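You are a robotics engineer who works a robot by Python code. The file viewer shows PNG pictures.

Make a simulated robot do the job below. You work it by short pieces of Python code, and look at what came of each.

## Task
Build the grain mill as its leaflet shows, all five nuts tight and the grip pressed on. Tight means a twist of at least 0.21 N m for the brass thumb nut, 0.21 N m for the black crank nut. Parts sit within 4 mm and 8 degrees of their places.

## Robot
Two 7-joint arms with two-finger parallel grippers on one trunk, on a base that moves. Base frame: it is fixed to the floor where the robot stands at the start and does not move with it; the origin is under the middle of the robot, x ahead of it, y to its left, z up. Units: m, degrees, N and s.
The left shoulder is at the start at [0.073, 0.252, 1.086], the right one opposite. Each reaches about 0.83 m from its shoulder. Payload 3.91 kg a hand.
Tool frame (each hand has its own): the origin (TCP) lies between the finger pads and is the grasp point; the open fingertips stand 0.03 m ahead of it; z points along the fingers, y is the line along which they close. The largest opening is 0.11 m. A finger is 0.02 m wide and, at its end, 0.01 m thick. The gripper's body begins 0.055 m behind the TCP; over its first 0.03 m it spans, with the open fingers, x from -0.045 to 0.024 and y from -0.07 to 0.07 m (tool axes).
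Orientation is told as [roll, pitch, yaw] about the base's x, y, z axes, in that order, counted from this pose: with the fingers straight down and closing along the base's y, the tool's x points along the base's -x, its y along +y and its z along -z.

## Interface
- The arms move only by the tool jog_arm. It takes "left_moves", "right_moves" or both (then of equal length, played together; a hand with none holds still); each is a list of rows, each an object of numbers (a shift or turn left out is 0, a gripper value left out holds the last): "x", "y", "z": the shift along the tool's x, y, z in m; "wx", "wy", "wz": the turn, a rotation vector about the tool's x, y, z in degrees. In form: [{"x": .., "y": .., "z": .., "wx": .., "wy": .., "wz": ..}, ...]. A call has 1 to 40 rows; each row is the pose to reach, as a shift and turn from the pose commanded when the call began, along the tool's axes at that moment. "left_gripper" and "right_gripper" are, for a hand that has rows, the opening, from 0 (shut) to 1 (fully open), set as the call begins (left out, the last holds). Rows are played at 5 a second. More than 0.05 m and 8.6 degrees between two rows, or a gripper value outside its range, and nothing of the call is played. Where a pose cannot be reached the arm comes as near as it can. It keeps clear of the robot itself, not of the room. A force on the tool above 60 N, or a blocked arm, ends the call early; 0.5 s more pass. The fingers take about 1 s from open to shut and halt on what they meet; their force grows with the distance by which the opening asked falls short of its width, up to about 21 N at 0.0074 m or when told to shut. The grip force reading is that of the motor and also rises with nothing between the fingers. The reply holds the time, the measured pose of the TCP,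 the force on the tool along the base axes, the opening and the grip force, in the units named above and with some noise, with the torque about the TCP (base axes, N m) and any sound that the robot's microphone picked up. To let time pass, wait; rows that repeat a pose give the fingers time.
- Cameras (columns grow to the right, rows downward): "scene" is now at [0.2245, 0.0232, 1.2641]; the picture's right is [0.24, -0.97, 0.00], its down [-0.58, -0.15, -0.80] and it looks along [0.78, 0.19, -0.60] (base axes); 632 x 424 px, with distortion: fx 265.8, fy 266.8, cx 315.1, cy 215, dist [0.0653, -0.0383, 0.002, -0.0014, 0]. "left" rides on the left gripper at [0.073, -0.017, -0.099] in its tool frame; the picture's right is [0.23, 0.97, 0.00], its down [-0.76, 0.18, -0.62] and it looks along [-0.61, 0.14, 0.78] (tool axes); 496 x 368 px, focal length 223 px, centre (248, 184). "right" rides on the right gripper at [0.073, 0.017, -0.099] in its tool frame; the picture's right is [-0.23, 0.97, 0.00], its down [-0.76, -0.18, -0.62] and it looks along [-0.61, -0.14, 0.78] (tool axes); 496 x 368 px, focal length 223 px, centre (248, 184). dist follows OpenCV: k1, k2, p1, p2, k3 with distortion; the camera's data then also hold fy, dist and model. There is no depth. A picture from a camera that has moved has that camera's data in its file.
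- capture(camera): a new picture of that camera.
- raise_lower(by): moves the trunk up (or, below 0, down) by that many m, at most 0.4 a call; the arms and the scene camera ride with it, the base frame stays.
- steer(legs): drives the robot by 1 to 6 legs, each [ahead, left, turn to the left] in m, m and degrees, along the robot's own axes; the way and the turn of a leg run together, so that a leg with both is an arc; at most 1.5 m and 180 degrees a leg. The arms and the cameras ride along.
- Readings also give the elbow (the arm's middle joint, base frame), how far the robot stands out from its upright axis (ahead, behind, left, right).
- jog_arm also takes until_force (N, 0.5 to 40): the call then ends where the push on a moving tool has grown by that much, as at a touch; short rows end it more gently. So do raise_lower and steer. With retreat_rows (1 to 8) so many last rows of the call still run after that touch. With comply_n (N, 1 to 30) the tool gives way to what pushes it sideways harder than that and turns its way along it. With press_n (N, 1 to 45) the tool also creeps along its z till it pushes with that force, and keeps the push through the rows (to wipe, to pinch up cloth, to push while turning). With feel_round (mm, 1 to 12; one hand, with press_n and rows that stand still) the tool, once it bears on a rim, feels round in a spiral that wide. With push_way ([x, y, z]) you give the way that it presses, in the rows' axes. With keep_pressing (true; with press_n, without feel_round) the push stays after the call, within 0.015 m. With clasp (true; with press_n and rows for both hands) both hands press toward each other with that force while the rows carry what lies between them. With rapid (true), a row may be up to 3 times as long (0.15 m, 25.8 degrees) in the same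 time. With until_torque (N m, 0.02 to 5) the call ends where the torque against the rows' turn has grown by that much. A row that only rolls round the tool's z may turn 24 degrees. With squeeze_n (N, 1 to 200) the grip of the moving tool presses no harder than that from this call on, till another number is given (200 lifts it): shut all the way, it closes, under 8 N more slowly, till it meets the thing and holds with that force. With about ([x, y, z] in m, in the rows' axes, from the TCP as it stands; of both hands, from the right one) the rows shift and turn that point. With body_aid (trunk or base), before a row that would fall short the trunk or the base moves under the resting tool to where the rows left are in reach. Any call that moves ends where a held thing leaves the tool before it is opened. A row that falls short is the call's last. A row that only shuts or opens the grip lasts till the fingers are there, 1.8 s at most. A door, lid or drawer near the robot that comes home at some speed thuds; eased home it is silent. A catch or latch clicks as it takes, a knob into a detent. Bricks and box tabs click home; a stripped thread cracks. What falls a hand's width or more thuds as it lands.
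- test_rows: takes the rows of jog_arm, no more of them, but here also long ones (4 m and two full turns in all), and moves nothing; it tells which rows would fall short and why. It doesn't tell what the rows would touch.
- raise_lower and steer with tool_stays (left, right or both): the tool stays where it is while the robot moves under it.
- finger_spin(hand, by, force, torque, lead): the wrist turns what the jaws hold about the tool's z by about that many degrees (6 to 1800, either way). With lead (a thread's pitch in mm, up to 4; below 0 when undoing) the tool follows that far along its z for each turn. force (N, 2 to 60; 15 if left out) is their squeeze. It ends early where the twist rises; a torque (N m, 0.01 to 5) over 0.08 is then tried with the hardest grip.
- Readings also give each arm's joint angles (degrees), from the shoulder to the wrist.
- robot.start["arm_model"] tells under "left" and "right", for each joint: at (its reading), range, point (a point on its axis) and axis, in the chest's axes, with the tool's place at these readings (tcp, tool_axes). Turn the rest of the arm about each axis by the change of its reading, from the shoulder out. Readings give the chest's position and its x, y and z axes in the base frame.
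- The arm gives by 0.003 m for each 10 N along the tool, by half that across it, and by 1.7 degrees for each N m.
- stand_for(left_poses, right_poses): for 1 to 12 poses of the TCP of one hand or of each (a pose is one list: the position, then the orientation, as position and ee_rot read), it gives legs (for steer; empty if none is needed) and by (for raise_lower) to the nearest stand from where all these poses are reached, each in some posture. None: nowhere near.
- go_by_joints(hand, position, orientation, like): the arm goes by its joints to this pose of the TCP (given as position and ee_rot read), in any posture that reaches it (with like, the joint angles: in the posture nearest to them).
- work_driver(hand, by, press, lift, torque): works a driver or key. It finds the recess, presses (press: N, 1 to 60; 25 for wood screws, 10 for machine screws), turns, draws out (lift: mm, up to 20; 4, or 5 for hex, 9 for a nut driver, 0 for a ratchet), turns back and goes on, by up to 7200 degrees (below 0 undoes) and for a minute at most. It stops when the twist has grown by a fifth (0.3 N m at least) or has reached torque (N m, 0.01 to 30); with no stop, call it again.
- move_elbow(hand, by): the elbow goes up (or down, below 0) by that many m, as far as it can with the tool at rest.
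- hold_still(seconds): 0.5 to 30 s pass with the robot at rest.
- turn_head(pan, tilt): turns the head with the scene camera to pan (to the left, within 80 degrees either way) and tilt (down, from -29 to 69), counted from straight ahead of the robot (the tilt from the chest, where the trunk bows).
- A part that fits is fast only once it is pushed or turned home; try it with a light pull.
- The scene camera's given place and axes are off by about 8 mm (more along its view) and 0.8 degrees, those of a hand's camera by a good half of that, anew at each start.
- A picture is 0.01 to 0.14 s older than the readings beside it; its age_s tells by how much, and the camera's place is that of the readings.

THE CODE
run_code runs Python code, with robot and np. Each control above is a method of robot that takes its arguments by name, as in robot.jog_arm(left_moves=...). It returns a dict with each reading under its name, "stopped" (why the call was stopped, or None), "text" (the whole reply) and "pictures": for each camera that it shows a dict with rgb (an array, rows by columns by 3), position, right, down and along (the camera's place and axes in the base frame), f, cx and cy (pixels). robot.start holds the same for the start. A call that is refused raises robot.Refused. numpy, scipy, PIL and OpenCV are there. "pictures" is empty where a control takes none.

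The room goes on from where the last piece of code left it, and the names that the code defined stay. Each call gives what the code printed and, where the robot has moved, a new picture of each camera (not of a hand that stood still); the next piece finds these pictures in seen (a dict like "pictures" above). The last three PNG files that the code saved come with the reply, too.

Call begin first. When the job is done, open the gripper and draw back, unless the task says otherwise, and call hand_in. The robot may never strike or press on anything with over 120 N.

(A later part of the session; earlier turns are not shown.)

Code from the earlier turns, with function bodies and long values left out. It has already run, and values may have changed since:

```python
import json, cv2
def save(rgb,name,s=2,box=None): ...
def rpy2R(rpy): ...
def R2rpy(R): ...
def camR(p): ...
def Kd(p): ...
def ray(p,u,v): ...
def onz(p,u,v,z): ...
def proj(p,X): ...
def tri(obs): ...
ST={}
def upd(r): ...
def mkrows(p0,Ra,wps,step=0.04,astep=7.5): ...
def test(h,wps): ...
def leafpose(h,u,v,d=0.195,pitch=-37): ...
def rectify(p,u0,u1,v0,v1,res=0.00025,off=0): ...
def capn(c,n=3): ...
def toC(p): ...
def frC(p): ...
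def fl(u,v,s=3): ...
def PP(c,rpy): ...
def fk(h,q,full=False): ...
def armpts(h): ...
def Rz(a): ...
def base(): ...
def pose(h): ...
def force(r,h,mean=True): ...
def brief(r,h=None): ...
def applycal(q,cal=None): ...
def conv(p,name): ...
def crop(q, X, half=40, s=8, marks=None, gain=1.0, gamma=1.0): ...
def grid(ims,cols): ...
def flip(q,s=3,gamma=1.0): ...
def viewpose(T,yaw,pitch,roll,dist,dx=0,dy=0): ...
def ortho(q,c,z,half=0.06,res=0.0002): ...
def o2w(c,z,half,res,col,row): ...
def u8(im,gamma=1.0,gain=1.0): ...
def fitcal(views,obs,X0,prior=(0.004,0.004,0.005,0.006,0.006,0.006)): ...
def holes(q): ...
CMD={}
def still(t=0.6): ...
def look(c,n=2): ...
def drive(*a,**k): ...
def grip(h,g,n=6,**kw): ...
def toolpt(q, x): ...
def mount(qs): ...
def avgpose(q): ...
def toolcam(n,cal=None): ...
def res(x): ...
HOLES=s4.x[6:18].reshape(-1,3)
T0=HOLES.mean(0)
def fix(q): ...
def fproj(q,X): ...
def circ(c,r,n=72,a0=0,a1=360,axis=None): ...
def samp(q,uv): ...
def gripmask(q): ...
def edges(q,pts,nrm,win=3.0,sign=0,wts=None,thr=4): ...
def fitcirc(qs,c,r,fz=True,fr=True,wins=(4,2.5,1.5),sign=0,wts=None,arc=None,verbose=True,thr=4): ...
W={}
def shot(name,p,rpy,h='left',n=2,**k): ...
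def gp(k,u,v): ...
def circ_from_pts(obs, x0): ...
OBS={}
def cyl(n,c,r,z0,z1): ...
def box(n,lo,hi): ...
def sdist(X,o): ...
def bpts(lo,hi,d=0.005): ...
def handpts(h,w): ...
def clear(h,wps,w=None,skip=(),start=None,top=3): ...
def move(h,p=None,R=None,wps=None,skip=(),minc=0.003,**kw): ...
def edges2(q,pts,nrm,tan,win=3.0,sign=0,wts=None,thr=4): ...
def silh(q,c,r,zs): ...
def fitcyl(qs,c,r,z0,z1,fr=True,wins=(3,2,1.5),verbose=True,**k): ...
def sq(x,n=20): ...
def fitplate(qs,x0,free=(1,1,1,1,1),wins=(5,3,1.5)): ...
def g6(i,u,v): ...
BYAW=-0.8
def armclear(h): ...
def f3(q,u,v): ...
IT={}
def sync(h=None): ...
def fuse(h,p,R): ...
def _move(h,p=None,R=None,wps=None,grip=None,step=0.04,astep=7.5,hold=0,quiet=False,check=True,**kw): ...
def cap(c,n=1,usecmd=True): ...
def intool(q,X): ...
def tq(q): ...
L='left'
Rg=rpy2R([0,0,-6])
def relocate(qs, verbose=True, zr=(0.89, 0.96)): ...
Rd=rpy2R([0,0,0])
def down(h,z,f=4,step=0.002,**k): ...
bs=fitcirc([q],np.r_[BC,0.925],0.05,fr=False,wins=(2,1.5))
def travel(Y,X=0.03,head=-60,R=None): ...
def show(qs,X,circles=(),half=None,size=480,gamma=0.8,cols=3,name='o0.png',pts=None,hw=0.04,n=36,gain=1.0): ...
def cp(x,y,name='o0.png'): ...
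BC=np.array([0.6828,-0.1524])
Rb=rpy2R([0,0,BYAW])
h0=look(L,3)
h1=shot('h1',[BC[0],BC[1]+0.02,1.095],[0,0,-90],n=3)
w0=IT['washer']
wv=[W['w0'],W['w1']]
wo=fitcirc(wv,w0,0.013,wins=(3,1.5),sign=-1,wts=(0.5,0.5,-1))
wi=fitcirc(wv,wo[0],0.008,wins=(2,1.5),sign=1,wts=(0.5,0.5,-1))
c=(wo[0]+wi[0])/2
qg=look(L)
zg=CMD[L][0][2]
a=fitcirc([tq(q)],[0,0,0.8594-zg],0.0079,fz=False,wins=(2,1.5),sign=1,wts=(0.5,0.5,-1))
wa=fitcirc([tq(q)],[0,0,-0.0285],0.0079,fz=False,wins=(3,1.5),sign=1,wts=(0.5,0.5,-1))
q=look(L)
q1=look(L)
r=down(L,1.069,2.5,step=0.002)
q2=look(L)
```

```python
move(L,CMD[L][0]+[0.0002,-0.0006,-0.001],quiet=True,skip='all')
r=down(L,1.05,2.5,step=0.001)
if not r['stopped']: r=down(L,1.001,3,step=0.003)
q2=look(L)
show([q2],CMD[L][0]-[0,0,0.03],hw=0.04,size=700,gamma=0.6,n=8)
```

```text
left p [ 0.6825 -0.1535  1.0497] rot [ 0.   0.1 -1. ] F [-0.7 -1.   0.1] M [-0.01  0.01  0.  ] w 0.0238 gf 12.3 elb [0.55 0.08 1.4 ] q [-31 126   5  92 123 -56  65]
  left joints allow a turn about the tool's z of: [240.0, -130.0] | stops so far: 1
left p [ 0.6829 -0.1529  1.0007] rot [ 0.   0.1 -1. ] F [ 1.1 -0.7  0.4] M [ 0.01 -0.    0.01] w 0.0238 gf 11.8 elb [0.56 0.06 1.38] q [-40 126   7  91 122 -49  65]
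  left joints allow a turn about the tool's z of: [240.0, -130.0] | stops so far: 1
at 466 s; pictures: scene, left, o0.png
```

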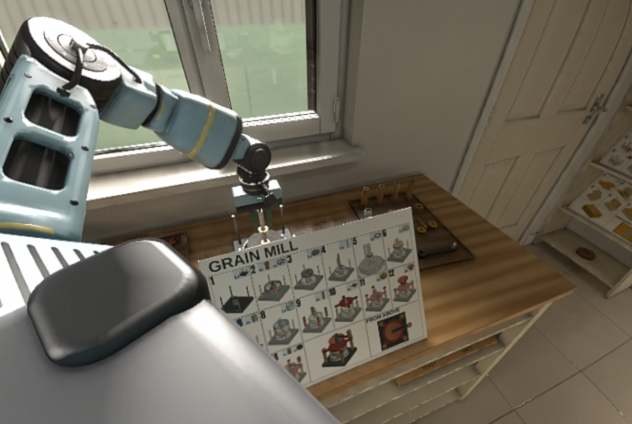

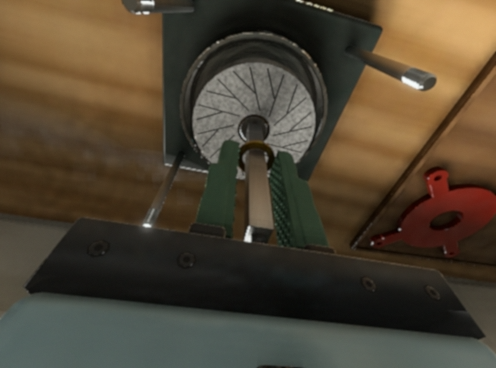

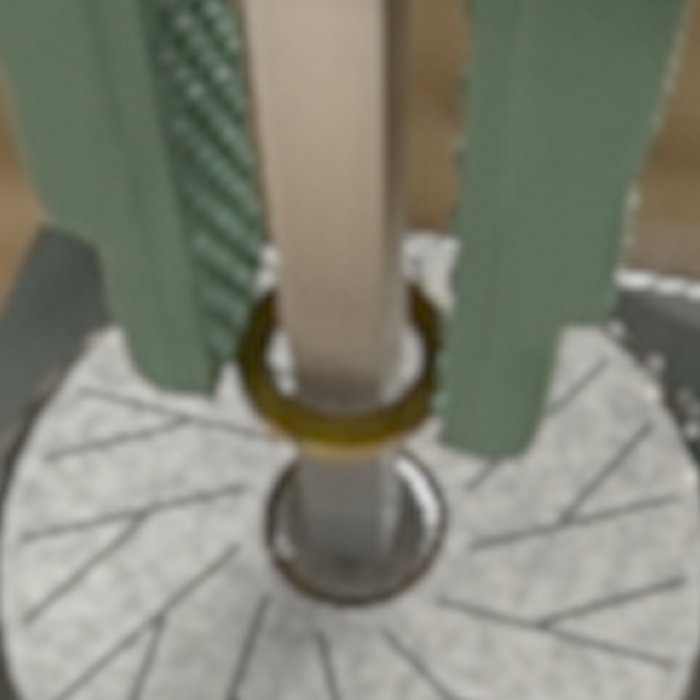

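```python
r=grip(L,0.4,n=4);brief(r,L)
q=look(L)
move(L,[BC[0],BC[1],1.10],Rb,skip='all',quiet=True,step=0.02)
h0=look(L,3)
show([q,h0],np.r_[BC,0.928],[(np.r_[BC,0.928],0.013)],hw=0.03,size=500,gamma=0.6,n=12,name='o1.png')
grip(L,1.0,n=4)
move(L,wps=[([0.67,0.05,1.10],Rd),([0.64,0.22,0.99],Rd)],quiet=True)
q=look(L,3);H=holes(q);print(H,H.mean(0)-T0)
d=HOLES-HOLES.mean(0);print('hole angles',(np.degrees(np.arctan2(d[:,1],d[:,0]))%90-45))
im=ortho(q,H.mean(0),0.878,0.02,0.00005);save(u8(im),'o0.png',1)
```

```text
left p [ 0.6832 -0.1525  1.0007] rot [ 0.   0.1 -1. ] F [ 0.2 -0.2 -0.1] M [ 0.03  0.01 -0.04] w 0.0436 gf 0.0 elb [0.56 0.06 1.38] q [-40 126   7  91 122 -49  65]
  left joints allow a turn about the tool's z of: [240.0, -130.0] | stops so far: 1
[[0.6593 0.2325 0.8779]
 [0.6306 0.2349 0.8779]
 [0.6282 0.2061 0.8779]
 [0.6569 0.2038 0.8779]] [-0.0005 -0.0006  0.    ]
hole angles [-4.6311 -4.8038 -4.7665 -4.7188]
at 476 s; pictures: scene, left, o1.png, o0.png
```

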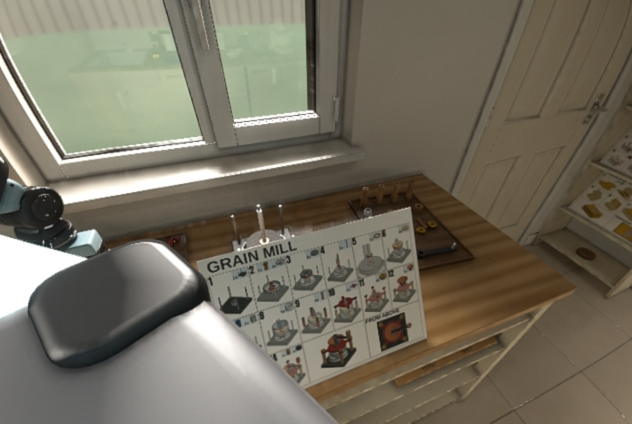

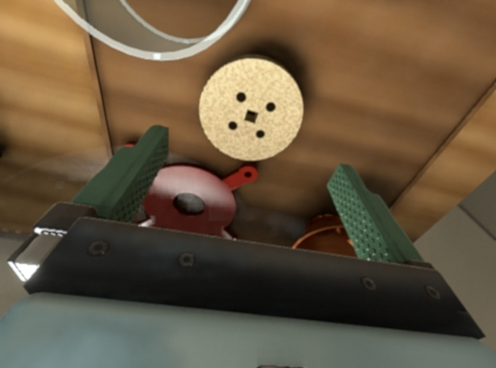

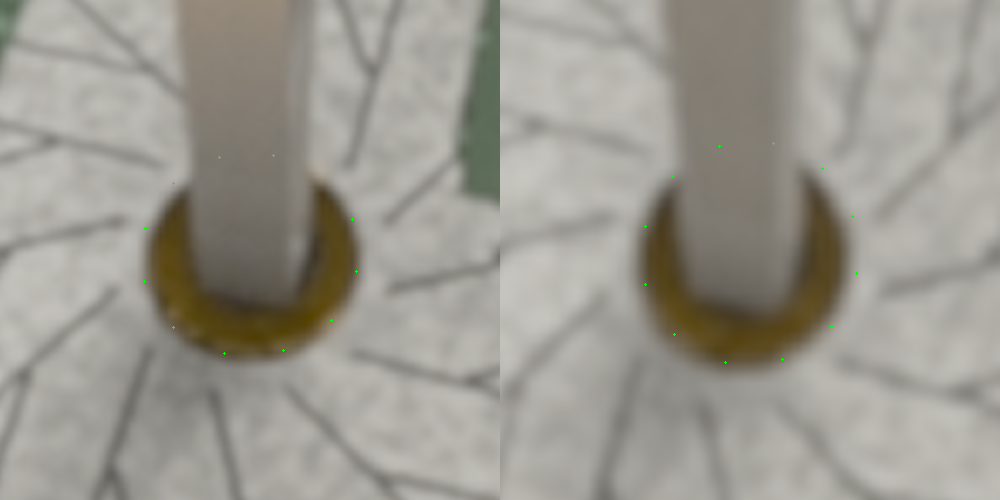

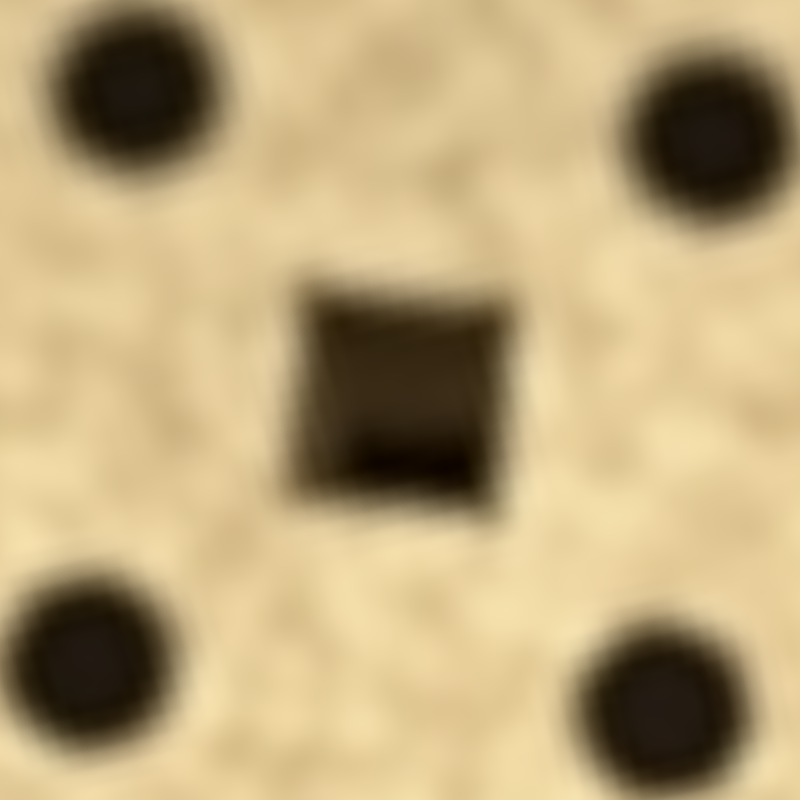

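```python
cc_=(H.mean(0)+T0)/2
Rt=Rz(-4.75)@rpy2R([0,22,0]);Pc=np.array([0.003,0,0.026])
pg=np.r_[cc_[:2],0.8705]-Rt@Pc;print(pg)
Rt2=Rz(BYAW)@rpy2R([0,22,0]);pf=np.r_[BC,0.9275+0.0135]-Rt2@Pc
print('final clearance',clear(L,[(pf,Rt2)],w=0.11,start=(pf+[0,0,0.13],Rt2),top=6))
print(clear(L,[(pg+[0,0,0.06],Rt),(pg,Rt)],top=5))
move(L,pg+[0,0,0.05],Rt,quiet=True)
q=look(L);H2=holes(q);print(H2.mean(0)-T0)
cc_=(H.mean(0)+T0+2*H2.mean(0))/4;pg=np.r_[cc_[:2],0.8705]-Rt@Pc
move(L,pg+[0,0,0.025],Rt,quiet=True)
r=down(L,pg[2],3)
r=grip(L,0.0,squeeze_n=200);brief(r,L)
qg=look(L);zg=CMD[L][0][2];del OBS['cream']
move(L,CMD[L][0]+[0,0,0.03],skip='all',step=0.01,quiet=True);r=still(1.0);brief(r,L)
q=look(L)
save(np.hstack([flip(qg,1.5),flip(q,1.5)]),'o0.png',1)
```

```text
[0.6565 0.2186 0.8935]
final clearance [('shaft', 0.0015), ('bed', 0.0087), ('rod2', 0.0143), ('rod3', 0.0143), ('pan', 0.0314), ('bushin', 0.0434)]
[('counter', 0.0029), ('cream', 0.0045), ('lid', 0.0245), ('glass', 0.0278), ('hopper', 0.0424)]
[ 0. -0.  0.]
left p [0.6564 0.2178 0.8939] rot [-0.3 22.1 -4.9] F [-0.8 -0.6  0.7] M [ 0.01  0.01 -0.05] w 0.1097 gf 0.1 elb [0.52 0.26 1.3 ] q [ 39 103 -91  79 131 -60  10]
  left joints allow a turn about the tool's z of: [180.0, -170.0] | stops so far: 1
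left p [0.6566 0.2179 0.8939] rot [-0.2 22.1 -4.9] F [0.1 0.1 0.4] M [-0.15  0.05  0.04] w 0.0983 gf 20.8 elb [0.53 0.25 1.3 ] q [ 39 103 -91  78 130 -60  10]
  left joints allow a turn about the tool's z of: [180.0, -170.0] | stops so far: 1
left p [0.6548 0.2198 0.9243] rot [-0.2 21.9 -5. ] F [ 0.3 -0.1 -4.1] M [-0.01 -0.03  0.01] w 0.0983 gf 20.8 elb [0.51 0.26 1.32] q [ 39 107 -89  82 129 -63  11]
  stops so far: 1
at 487 s; pictures: scene, left, o0.png
```

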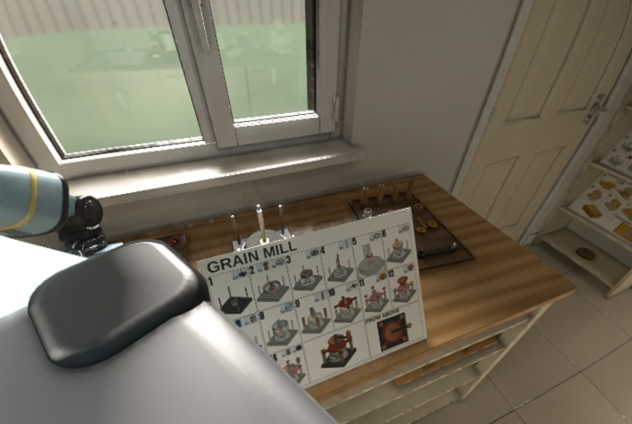

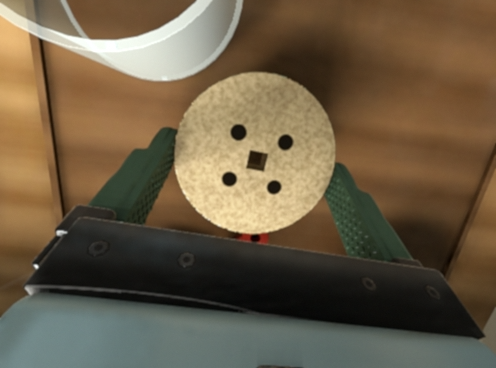

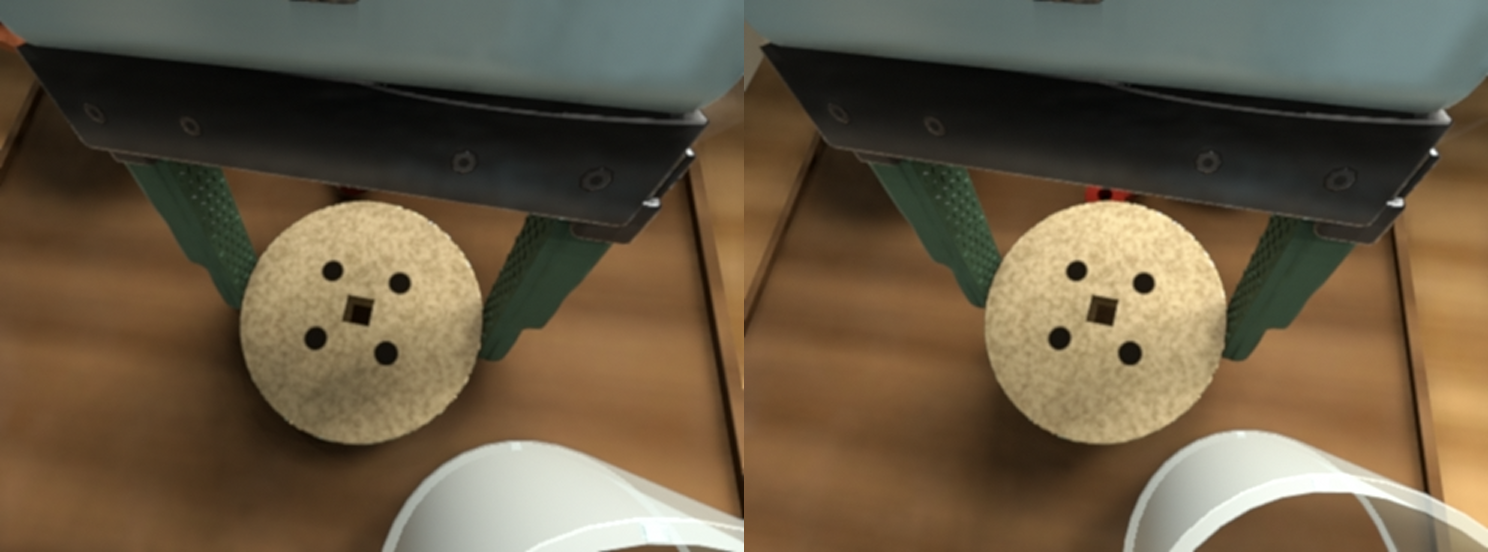

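```python
def asif(q,ref):
    t=dict(ref);t['rgb']=q['rgb'];t.pop('mask',None);return t
def stone_in_hand(q):
    Hh=holes(asif(q,qg));d=Hh-Hh.mean(0)
    yaw=np.mean(np.degrees(np.arctan2(d[:,1],d[:,0]))%90-45)
    print('centre',Hh.mean(0),'yaw',yaw.round(2),'r',np.linalg.norm(d,axis=1).round(5));return intool(qg,Hh.mean(0)),yaw
print(stone_in_hand(qg));Ps,ys=stone_in_hand(q);print(Ps,R2rpy(qg['T'][1]))
fitcirc([asif(q,qg)],T0,0.05,fz=False,wins=(2,1.5),sign=-1)
Rh=Rz(BYAW-ys)@qg['T'][1]      # hand orientation that keeps the stone level and its hole square with the base
def at(top): return np.array(top)-Rh@Ps
move(L,wps=[(CMD[L][0]+[0.01,0,0.16],Rt),(at([0.68,0.0,1.11]),Rh),(at([BC[0],BC[1]+0.075,1.10]),Rh)],step=0.03);print(armclear(L))
q1=look(L,3);stone_in_hand(q1)
SQ=lambda z,yaw=BYAW,a=0.005:[np.r_[BC,z]+Rz(yaw)@[i*a,j*a,0] for i in(1,-1) for j in(1,-1)]
show([q1],np.r_[BC,1.04],[(np.r_[BC,1.05],0.003)],pts=SQ(1.0353),hw=0.03,size=700,gamma=0.6,n=8)
```

```text
centre [0.6442 0.2196 0.8779] yaw -4.76 r [0.0203 0.0203 0.0204 0.0204]
(array([ 0.0052, -0.0001,  0.0196]), np.float64(-4.757887705300254))
centre [0.6443 0.2196 0.8779] yaw -4.67 r [0.0203 0.0203 0.0204 0.0204]
[ 0.0052 -0.0001  0.0196] [-0.0944 22.0573 -4.8599]
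circle [0.6445 0.2195 0.8779] D 0.0986 n [55] med 0.22
left p [ 0.6956 -0.0804  1.1146] rot [ 0.1 22.  -0.8] F [-1.   0.6 -4.2] M [-0.02 -0.03 -0.03] w 0.0983 gf 20.6 elb [0.56 0.14 1.36] q [-25 112  13  77 130 -90  49]
  left joints allow a turn about the tool's z of: [220.0, -140.0] | stops so far: 1
[0.17, 0.215, 0.208]
centre [0.6443 0.2196 0.8779] yaw -4.67 r [0.0203 0.0203 0.0204 0.0204]
at 493 s; pictures: scene, left, o0.png
```

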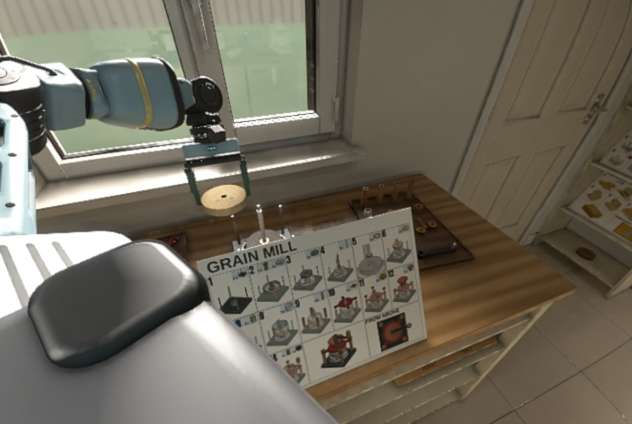

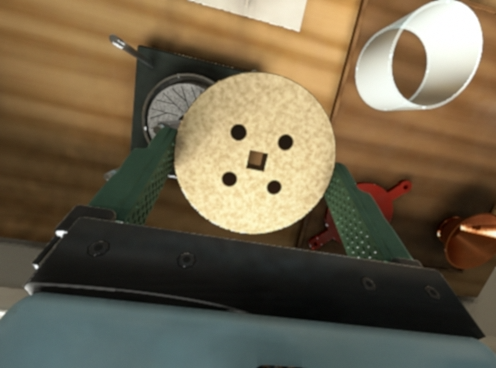

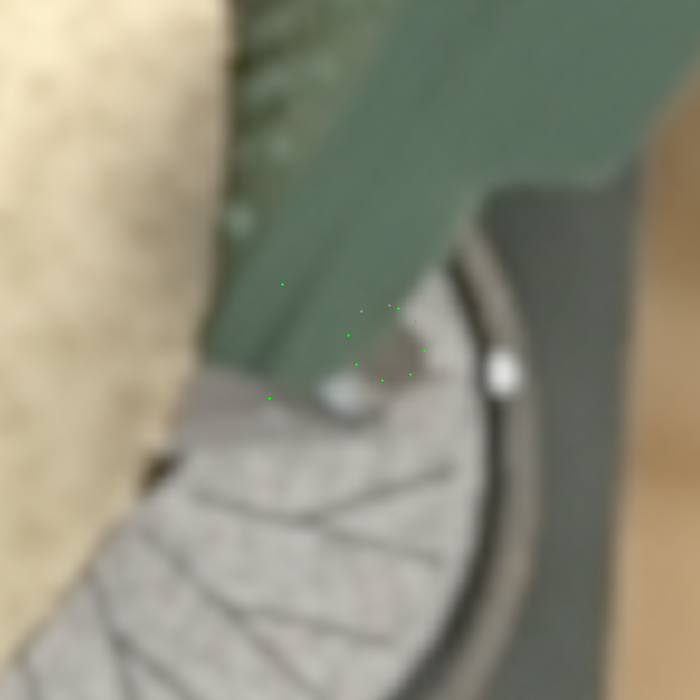

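```python
move(L,at([BC[0]+0.068,BC[1]+0.01,1.085]),Rh,step=0.02,quiet=True,skip=('shaft',))
q1=look(L,4)
z=1.0353
im1=ortho(q1,BC,z,0.015,0.00005);im2=ortho(h0,BC,z,0.015,0.00005)
def marko(im,pts,c,half,res):
    im=im.copy()
    for p in pts: cv2.circle(im,(int(round((c[1]+half-p[1])/res-0.5)),int(round((c[0]+half-p[0])/res-0.5))),2,(0,255,0),-1)
    return im
save(np.hstack([marko(u8(i,0.7),SQ(z),BC,0.015,0.00005) for i in(im1,im2)]),'o0.png',1)
```

```text
at 495 s; pictures: scene, left, o0.png
```

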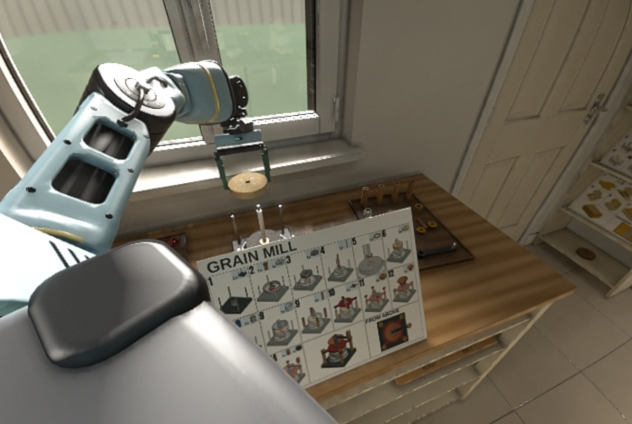

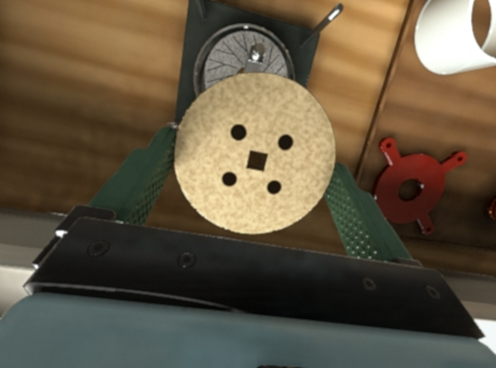

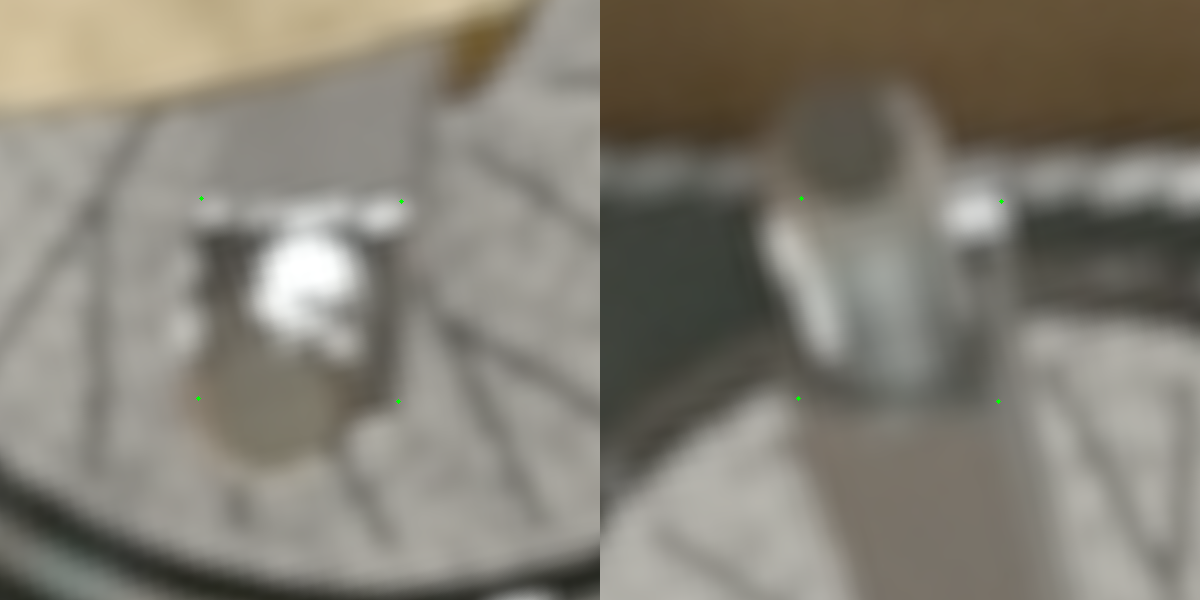

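```python
cS=BC+[-0.0003,0.0001]
move(L,wps=[(at([BC[0]+0.068,BC[1]+0.01,1.09]),Rh),(at([cS[0],cS[1],1.085]),Rh),(at([cS[0],cS[1],1.077]),Rh)],step=0.015,quiet=True,skip=('shaft',))
q1=look(L,2)
r=down(L,at([0,0,1.045])[2],4,step=0.0015)
print('stone top',CMD[L][0]+Rh@Ps)
q2=look(L,2);stone_in_hand(q2)
show([q1,q2],CMD[L][0]+Rh@Ps,hw=0.025,size=600,gamma=0.6,n=8)
```

```text
left p [ 0.6958 -0.1536  1.0603] rot [-0.3 22.  -1. ] F [-0.1  0.7 -4.6] M [-0.02 -0.06 -0.02] w 0.0983 gf 21.6 elb [0.57 0.06 1.34] q [-48 122  23  69 140 -80  47]
  left joints allow a turn about the tool's z of: [220.0, -130.0] | stops so far: 1
stone top [ 0.6828 -0.1525  1.0449]
centre [0.6443 0.2196 0.8779] yaw -4.64 r [0.0203 0.0203 0.0203 0.0203]
at 503 s; pictures: scene, left, o0.png
```

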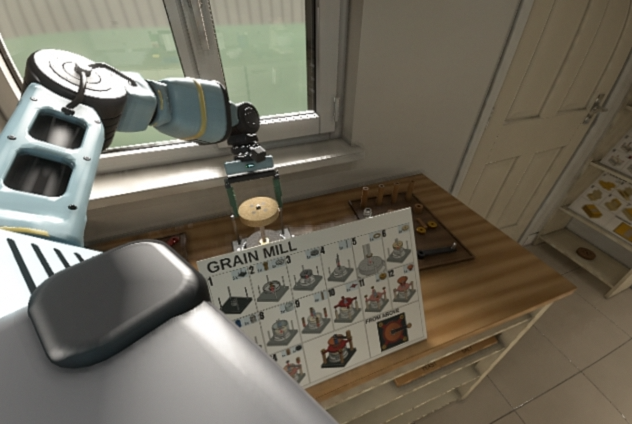

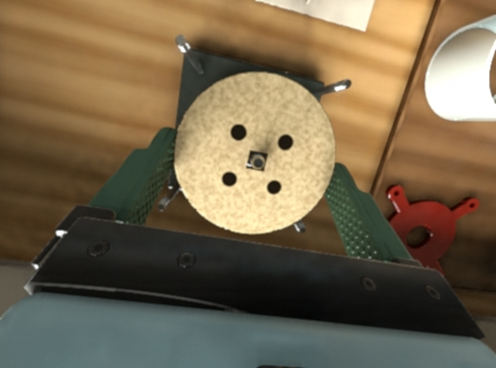

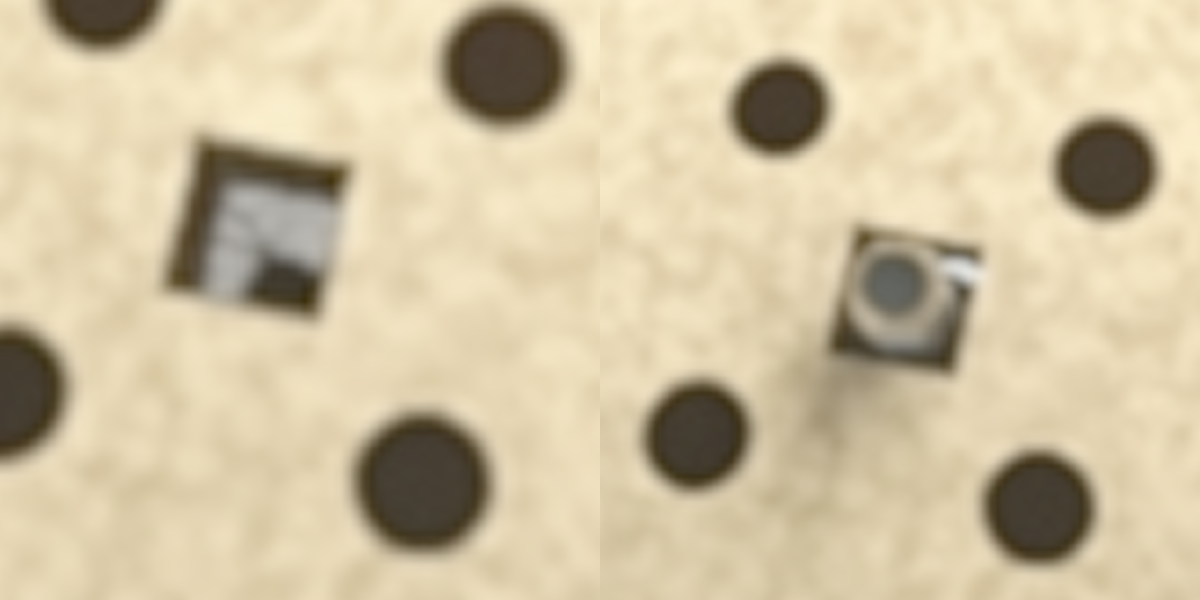

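```python
r=down(L,at([0,0,0.97])[2],5,step=0.003)
if not r['stopped']:
    q1=look(L);r=down(L,at([0,0,0.940])[2],6,step=0.002)
print('stone top',CMD[L][0]+Rh@Ps,armclear(L))
q2=look(L,2);save(flip(q2,2.5,0.8),'o0.png',1)
```

```text
left p [ 0.6936 -0.152   0.9847] rot [-0.3 22.  -1. ] F [-0.4 -0.4 -3.4] M [-0.04 -0.02 -0.02] w 0.0983 gf 21.2 elb [0.58 0.04 1.31] q [-60 123  25  66 143 -72  42]
  left joints allow a turn about the tool's z of: [220.0, -140.0] | stops so far: 1
left p [ 0.6941 -0.1543  0.967 ] rot [-0.3 22.  -1. ] F [-0.8  0.3 -3.3] M [-0.   -0.06 -0.01] w 0.0983 gf 21.2 elb [0.58 0.03 1.3 ] q [-64 124  26  64 144 -71  41]
STOPPED: stopped in row 14 (left hand): the force on the tool changed by as much as was asked; the commanded pose now lies on the row's line, as far along as the tool got
  left joints allow a turn about the tool's z of: [210.0, -140.0] | stops so far: 1 | stopped in row 14 (left hand): the force on the tool changed by as much as was asked; the commanded pose now lies on the row's line, as far along as the tool got
contact at TCP z 0.971 F [-0.1  0.5 -3.7]
stone top [ 0.6825 -0.1524  0.9548] [0.118, 0.139, 0.141]
at 514 s; pictures: scene, left, o0.png
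```

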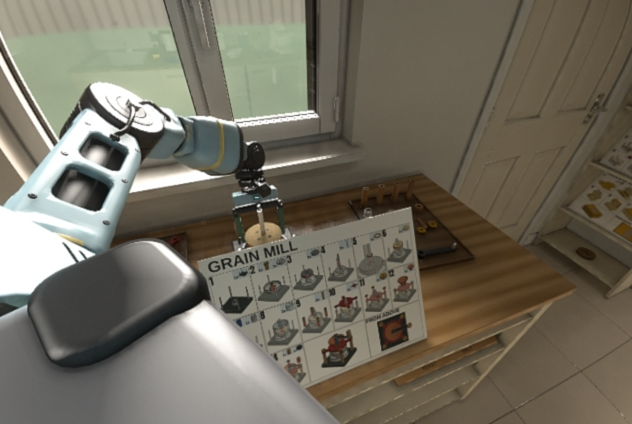

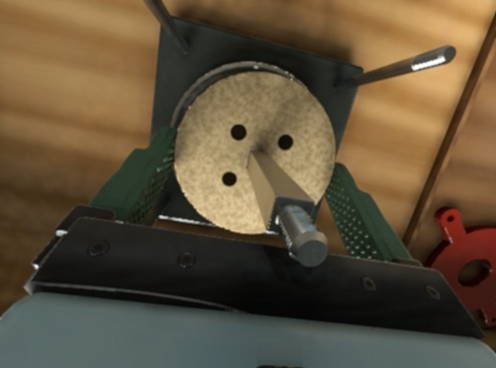

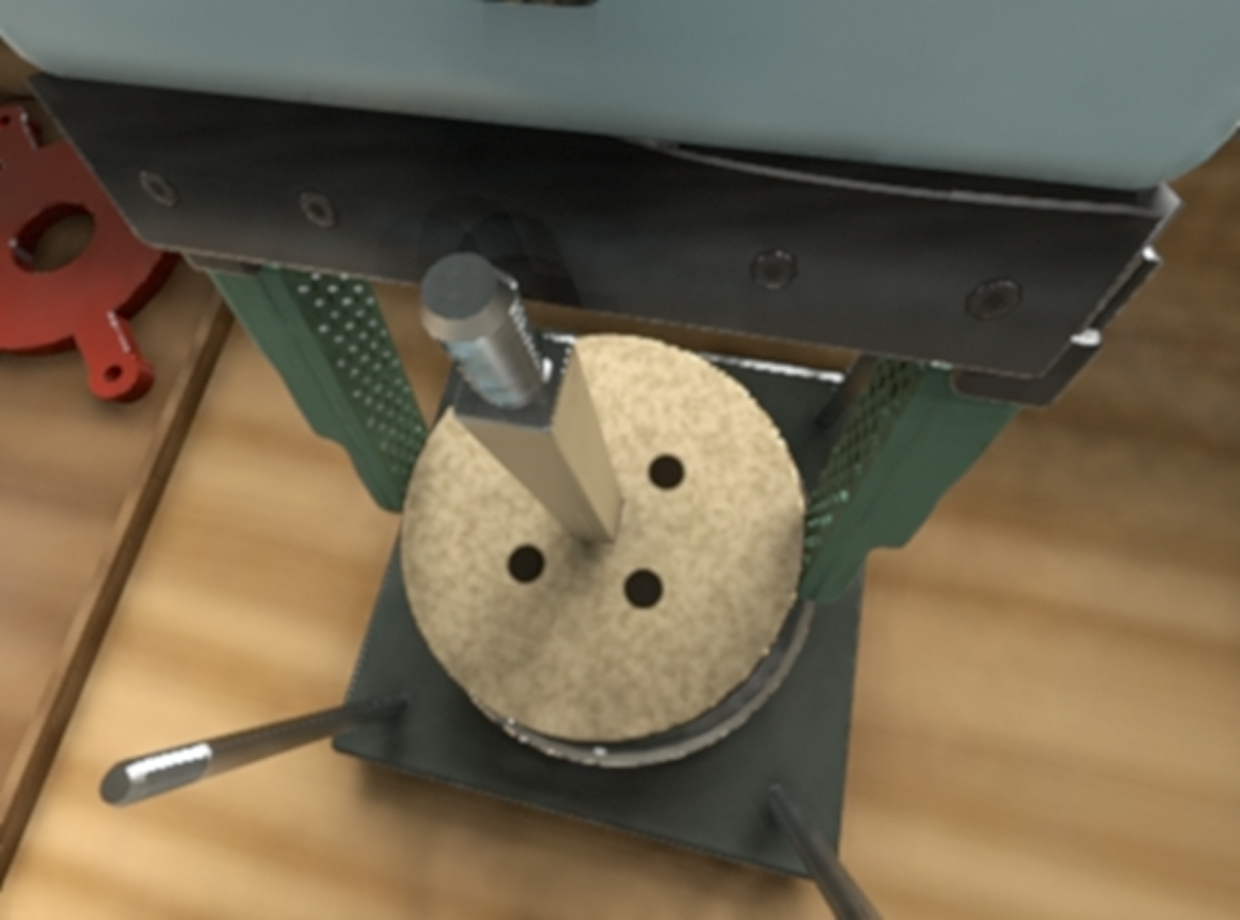

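```python
def settle(h,fz=0.5,dz=0.0012,nmax=8):
    for i in range(nmax):
        move(h,CMD[h][0]-[0,0,dz],skip='all',quiet=True,check=False);r=still(0.5);F=force(r,h)
        print(round(pose(h)[0][2],4),F.round(1))
        if F[2]>fz: return True
    return False
ok=settle(L);print('stone top',pose(L)[0]+Rh@Ps)
if ok:
    grip(L,1.0,n=4);q=look(L)
    move(L,CMD[L][0]+[0.004,0,0.01],skip='all',quiet=True);move(L,CMD[L][0]+[0.0,0,0.13],skip='all',quiet=True,step=0.02)
    cyl('runner',BC,0.05,0.92,0.95)
    move(L,[BC[0]-0.02,BC[1],1.11],Rb,quiet=True);q=look(L)
    rs_=fitcirc([q],np.r_[BC,0.949],0.0495,fr=False,wins=(3,1.5),sign=-1)
```

```text
0.9668 [-0.1 -0.2 -3.8]
0.9651 [-0.1  0.2 -4. ]
0.9659 [-0.1  0.1 -3.6]
0.9657 [ 0.   0.1 -1. ]
0.9656 [-0.   0.6  2.5]
stone top [ 0.6833 -0.1524  0.9494]
circle [ 0.682  -0.1516  0.9519] D 0.099 n [58] med 0.14
at 528 s; pictures: scene, right, left
```

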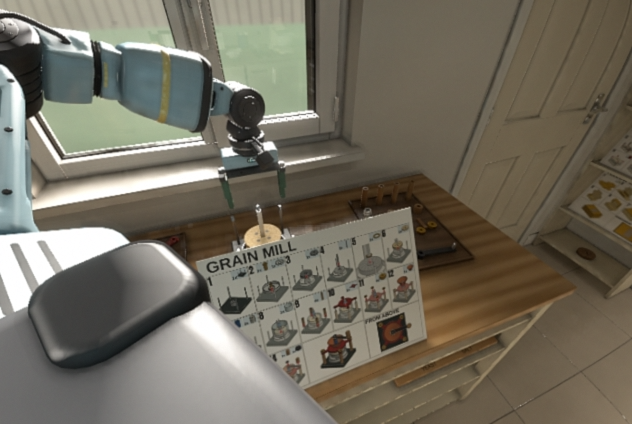

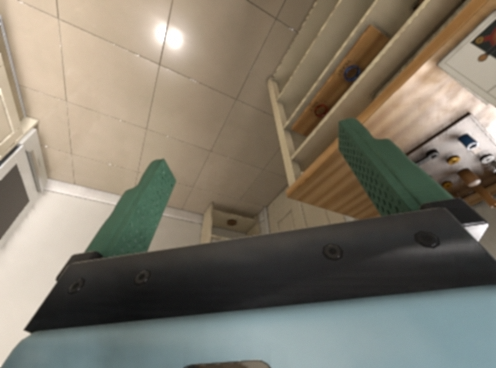

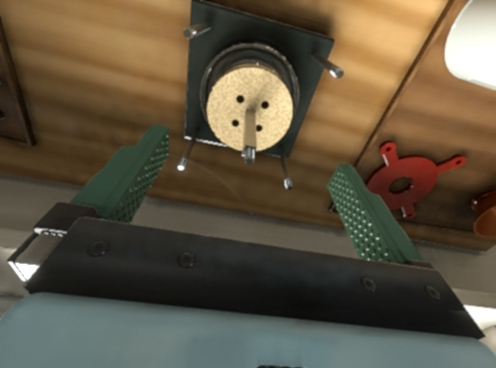

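```python
grip(L,0.45,n=3)
travel(-0.72,R=Rd)
s0=IT['spring']
shot('w0',[s0[0]-0.04,s0[1],0.97],[0,-8,-6],n=3);print(armclear(L),ST['left_joint angles'])
shot('w1',[s0[0]-0.005,s0[1]+0.02,0.975],[0,0,-80],n=3);print(armclear(L))
wv=[W['w0'],W['w1']]
si=fitcirc(wv,s0,0.008,wins=(3,1.5),sign=1)
show(wv,si[0]-[0,0,0.015],[si,(si[0],0.0125),(np.r_[si[0][:2],0.8575],0.0125)],hw=0.035,size=700,gamma=0.6,n=24)
```

```text
base [  0.0302  -0.7284 -60.7   ] stopped None [0.454, 0.28, 0.593, 0.599] [0.1762, -0.6893, 1.2631]
['stops so far: 1']
note: pose error [-0.0008  0.0005  0.0056]
[0.169, 0.183, 0.111] [37.1, 119.2, -79.2, 104.1, 104.7, -36.3, 38.3]
note: pose error [-0.0004  0.0007  0.0061]
[0.138, 0.139, 0.122]
circle [ 0.7408 -0.5213  0.8931] D 0.0152 n [60, 60] med 0.1
at 544 s; pictures: scene, right, left, o0.png
```

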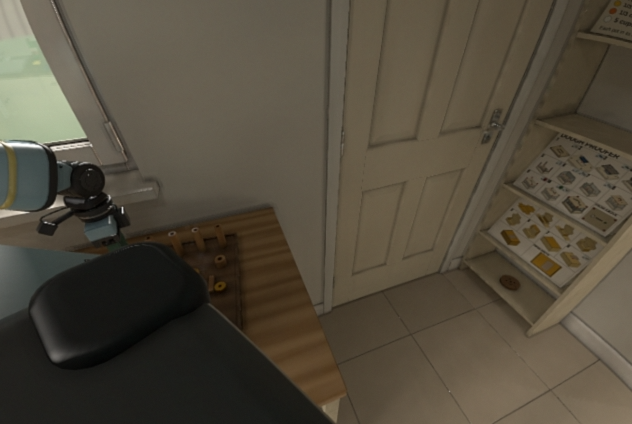

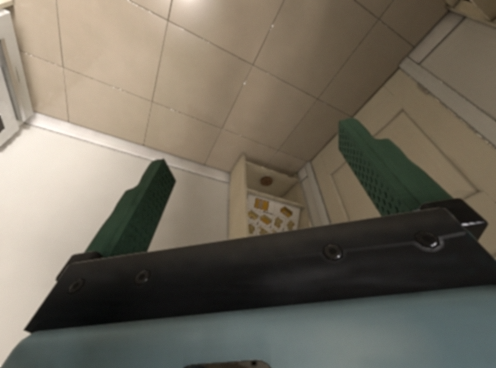

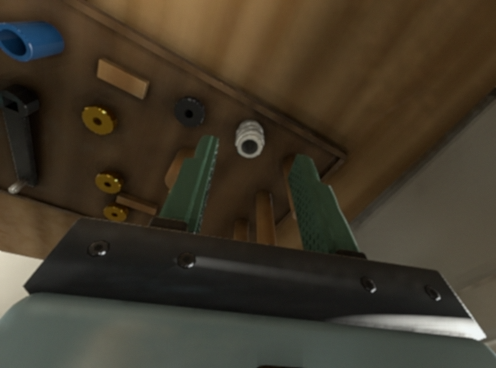

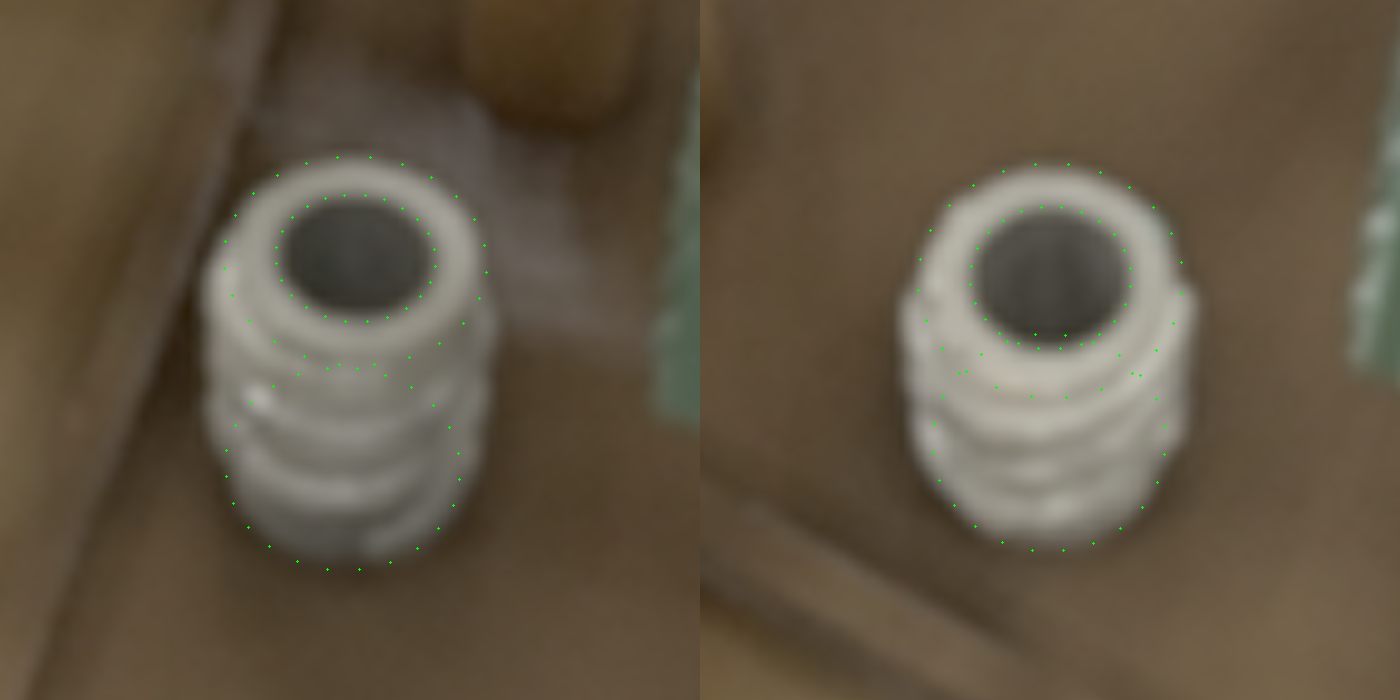

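```python
__move=_move
def _move(h,*a,**k):
    r=__move(h,*a,**k)
    if not r.get('stopped') and np.linalg.norm(pose(h)[0]-CMD[h][0])>0.0035 and np.linalg.norm(force(r,h))<5:
        r2=still(0.6)
        if np.linalg.norm(pose(h)[0]-CMD[h][0])>0.0035: print('resync');sync(h)
    return r
sync(L)
def pick(c,ztop,depth,R,key,rfit=None,hover=0.045,sq=200,fit={},lift=0.06,w=None):
    zg=ztop-depth+0.03;c=np.array(c[:2],float)
    move(L,[c[0],c[1],zg+hover+0.02],R,quiet=True,grip=w,hold=2 if w is not None else 0)
    move(L,[c[0],c[1],zg+hover],R,quiet=True,skip=(key,));q=look(L)
    if rfit:
        f=fitcirc([q],np.r_[c,ztop],rfit,fz=False,wins=(2.5,1.5),**fit);d=f[0][:2]-c;print('hover offset mm',(d*1000).round(2))
        assert np.linalg.norm(d)<0.003
        c=c+0.6*d
    print('clear',clear(L,[(np.r_[c,zg],R)],skip=(key,)))
    move(L,[c[0],c[1],zg+0.02],R,quiet=True,skip=(key,))
    r=down(L,zg,3,step=0.003)
    assert not r['stopped']
    r=grip(L,0.0,squeeze_n=sq);brief(r,L)
    qg=look(L);OBS.pop(key,None);zg=CMD[L][0][2]
    move(L,CMD[L][0]+[0,0,lift],skip='all',step=0.012,quiet=True);q=look(L);print('w',ST['left_gripper_width'],force(ST,L).round(1),armclear(L))
    return qg,q,ztop-zg
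qg,q,zt=pick(si[0],0.8931,0.014,Rg,'spring',0.0076,fit=dict(sign=1),sq=12)
a=fitcirc([tq(q)],[0,0,zt],0.0076,fz=False,wins=(3,1.5),sign=1)
show([tq(qg),tq(q)],[0,0,zt-0.015],[a,(a[0]-[0,0,0.0356],0.0118)],hw=0.035,size=700,gamma=0.6,n=24)
```

```text
circle [ 0.7406 -0.5208  0.8931] D 0.0155 n [60] med 0.07
hover offset mm [-0.23  0.49]
clear [('counter', 0.0201), ('grip', 0.0222), ('t2', 0.0225)]
left p [ 0.741  -0.5219  0.9102] rot [ 0.  -0.1 -5.9] F [-0.7 -0.4 -0.1] M [-0.01 -0.01  0.06] w 0.05 gf 0.0 elb [ 0.53 -0.43  1.31] q [ 39 103 -80  83 114 -46  25]
  left joints allow a turn about the tool's z of: [200.0, -150.0] | stops so far: 1
left p [ 0.7411 -0.5218  0.9103] rot [ 0.  -0.1 -5.9] F [ 0.1 -0.1 -0. ] M [-0.02 -0.01  0.04] w 0.026 gf 12.4 elb [ 0.53 -0.43  1.31] q [ 39 104 -80  83 114 -46  25]
  left joints allow a turn about the tool's z of: [200.0, -150.0] | stops so far: 1
w 0.0259 [-0.1 -0.3 -0.2] [0.137, 0.141, 0.126]
circle [ 0.0002  0.0001 -0.0163] D 0.0158 n [60] med 0.08
at 555 s; pictures: scene, left, o0.png
```

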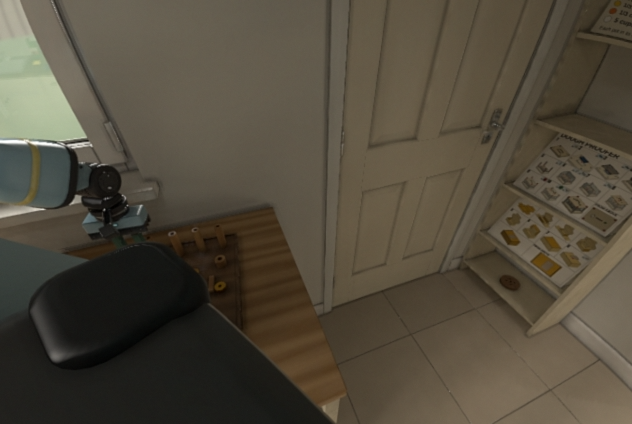

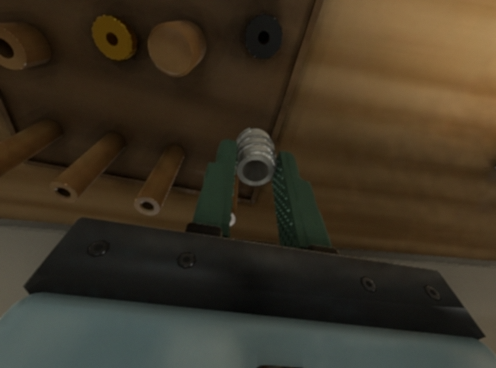

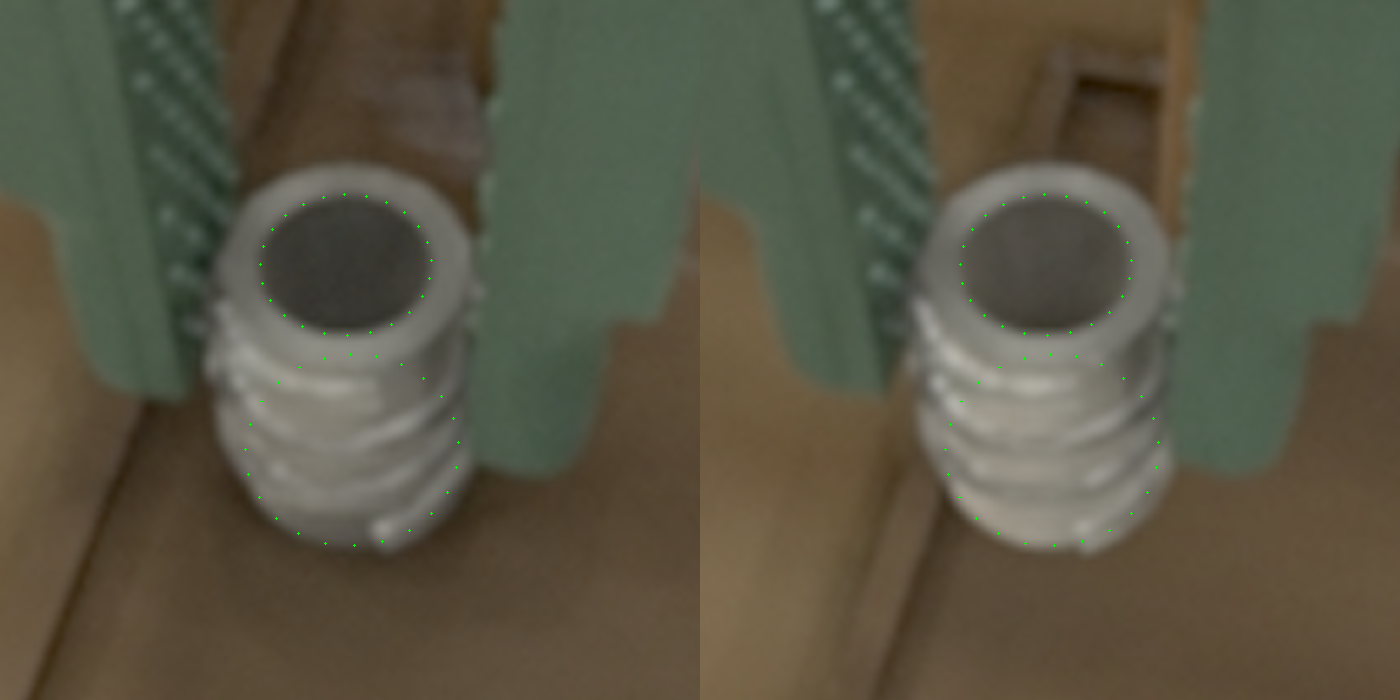

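```python
def goto_base(z=1.13,R=None):
    R=Rb if R is None else R
    travel(-0.05)
    move(L,[0.66,-0.05,1.18],R,quiet=True)
    move(L,[BC[0]-0.02,BC[1],z],R,quiet=True)
    q=look(L);return q
q=goto_base(1.125)
relocate([q],zr=(0.9,0.96));fitcirc([q],np.r_[BC,0.9494],0.0495,fz=False,wins=(3,1.5),sign=-1)
off=a[0][:2]
move(L,[BC[0]-off[0],BC[1]-off[1],1.11],Rb,quiet=True,skip=('shaft',))
q1=look(L);f=fitcirc([q1],np.r_[BC,0.9494],0.0495,fz=False,wins=(3,1.5),sign=-1);print(q1['T'][0],CMD[L][0])
show([q1],np.r_[BC,1.05],[(np.r_[BC,1.05],0.003)],pts=SQ(1.0353),hw=0.035,size=700,gamma=0.6,n=8)
```

```text
base [  0.0281  -0.0468 -59.7   ] stopped None [0.415, 0.28, 0.688, 0.599] [0.0237, -0.0275, 1.263]
['stops so far: 1']
base shift mm [-0.47  1.  ] n [33, 36, 31, 2] med 0.5
circle [ 0.6826 -0.1517  0.9494] D 0.0997 n [56] med 0.16
circle [ 0.6831 -0.1523  0.9494] D 0.0997 n [56] med 0.12
[ 0.6827 -0.1525  1.1106] [ 0.6827 -0.1525  1.1103]
at 568 s; pictures: scene, right, left, o0.png
```

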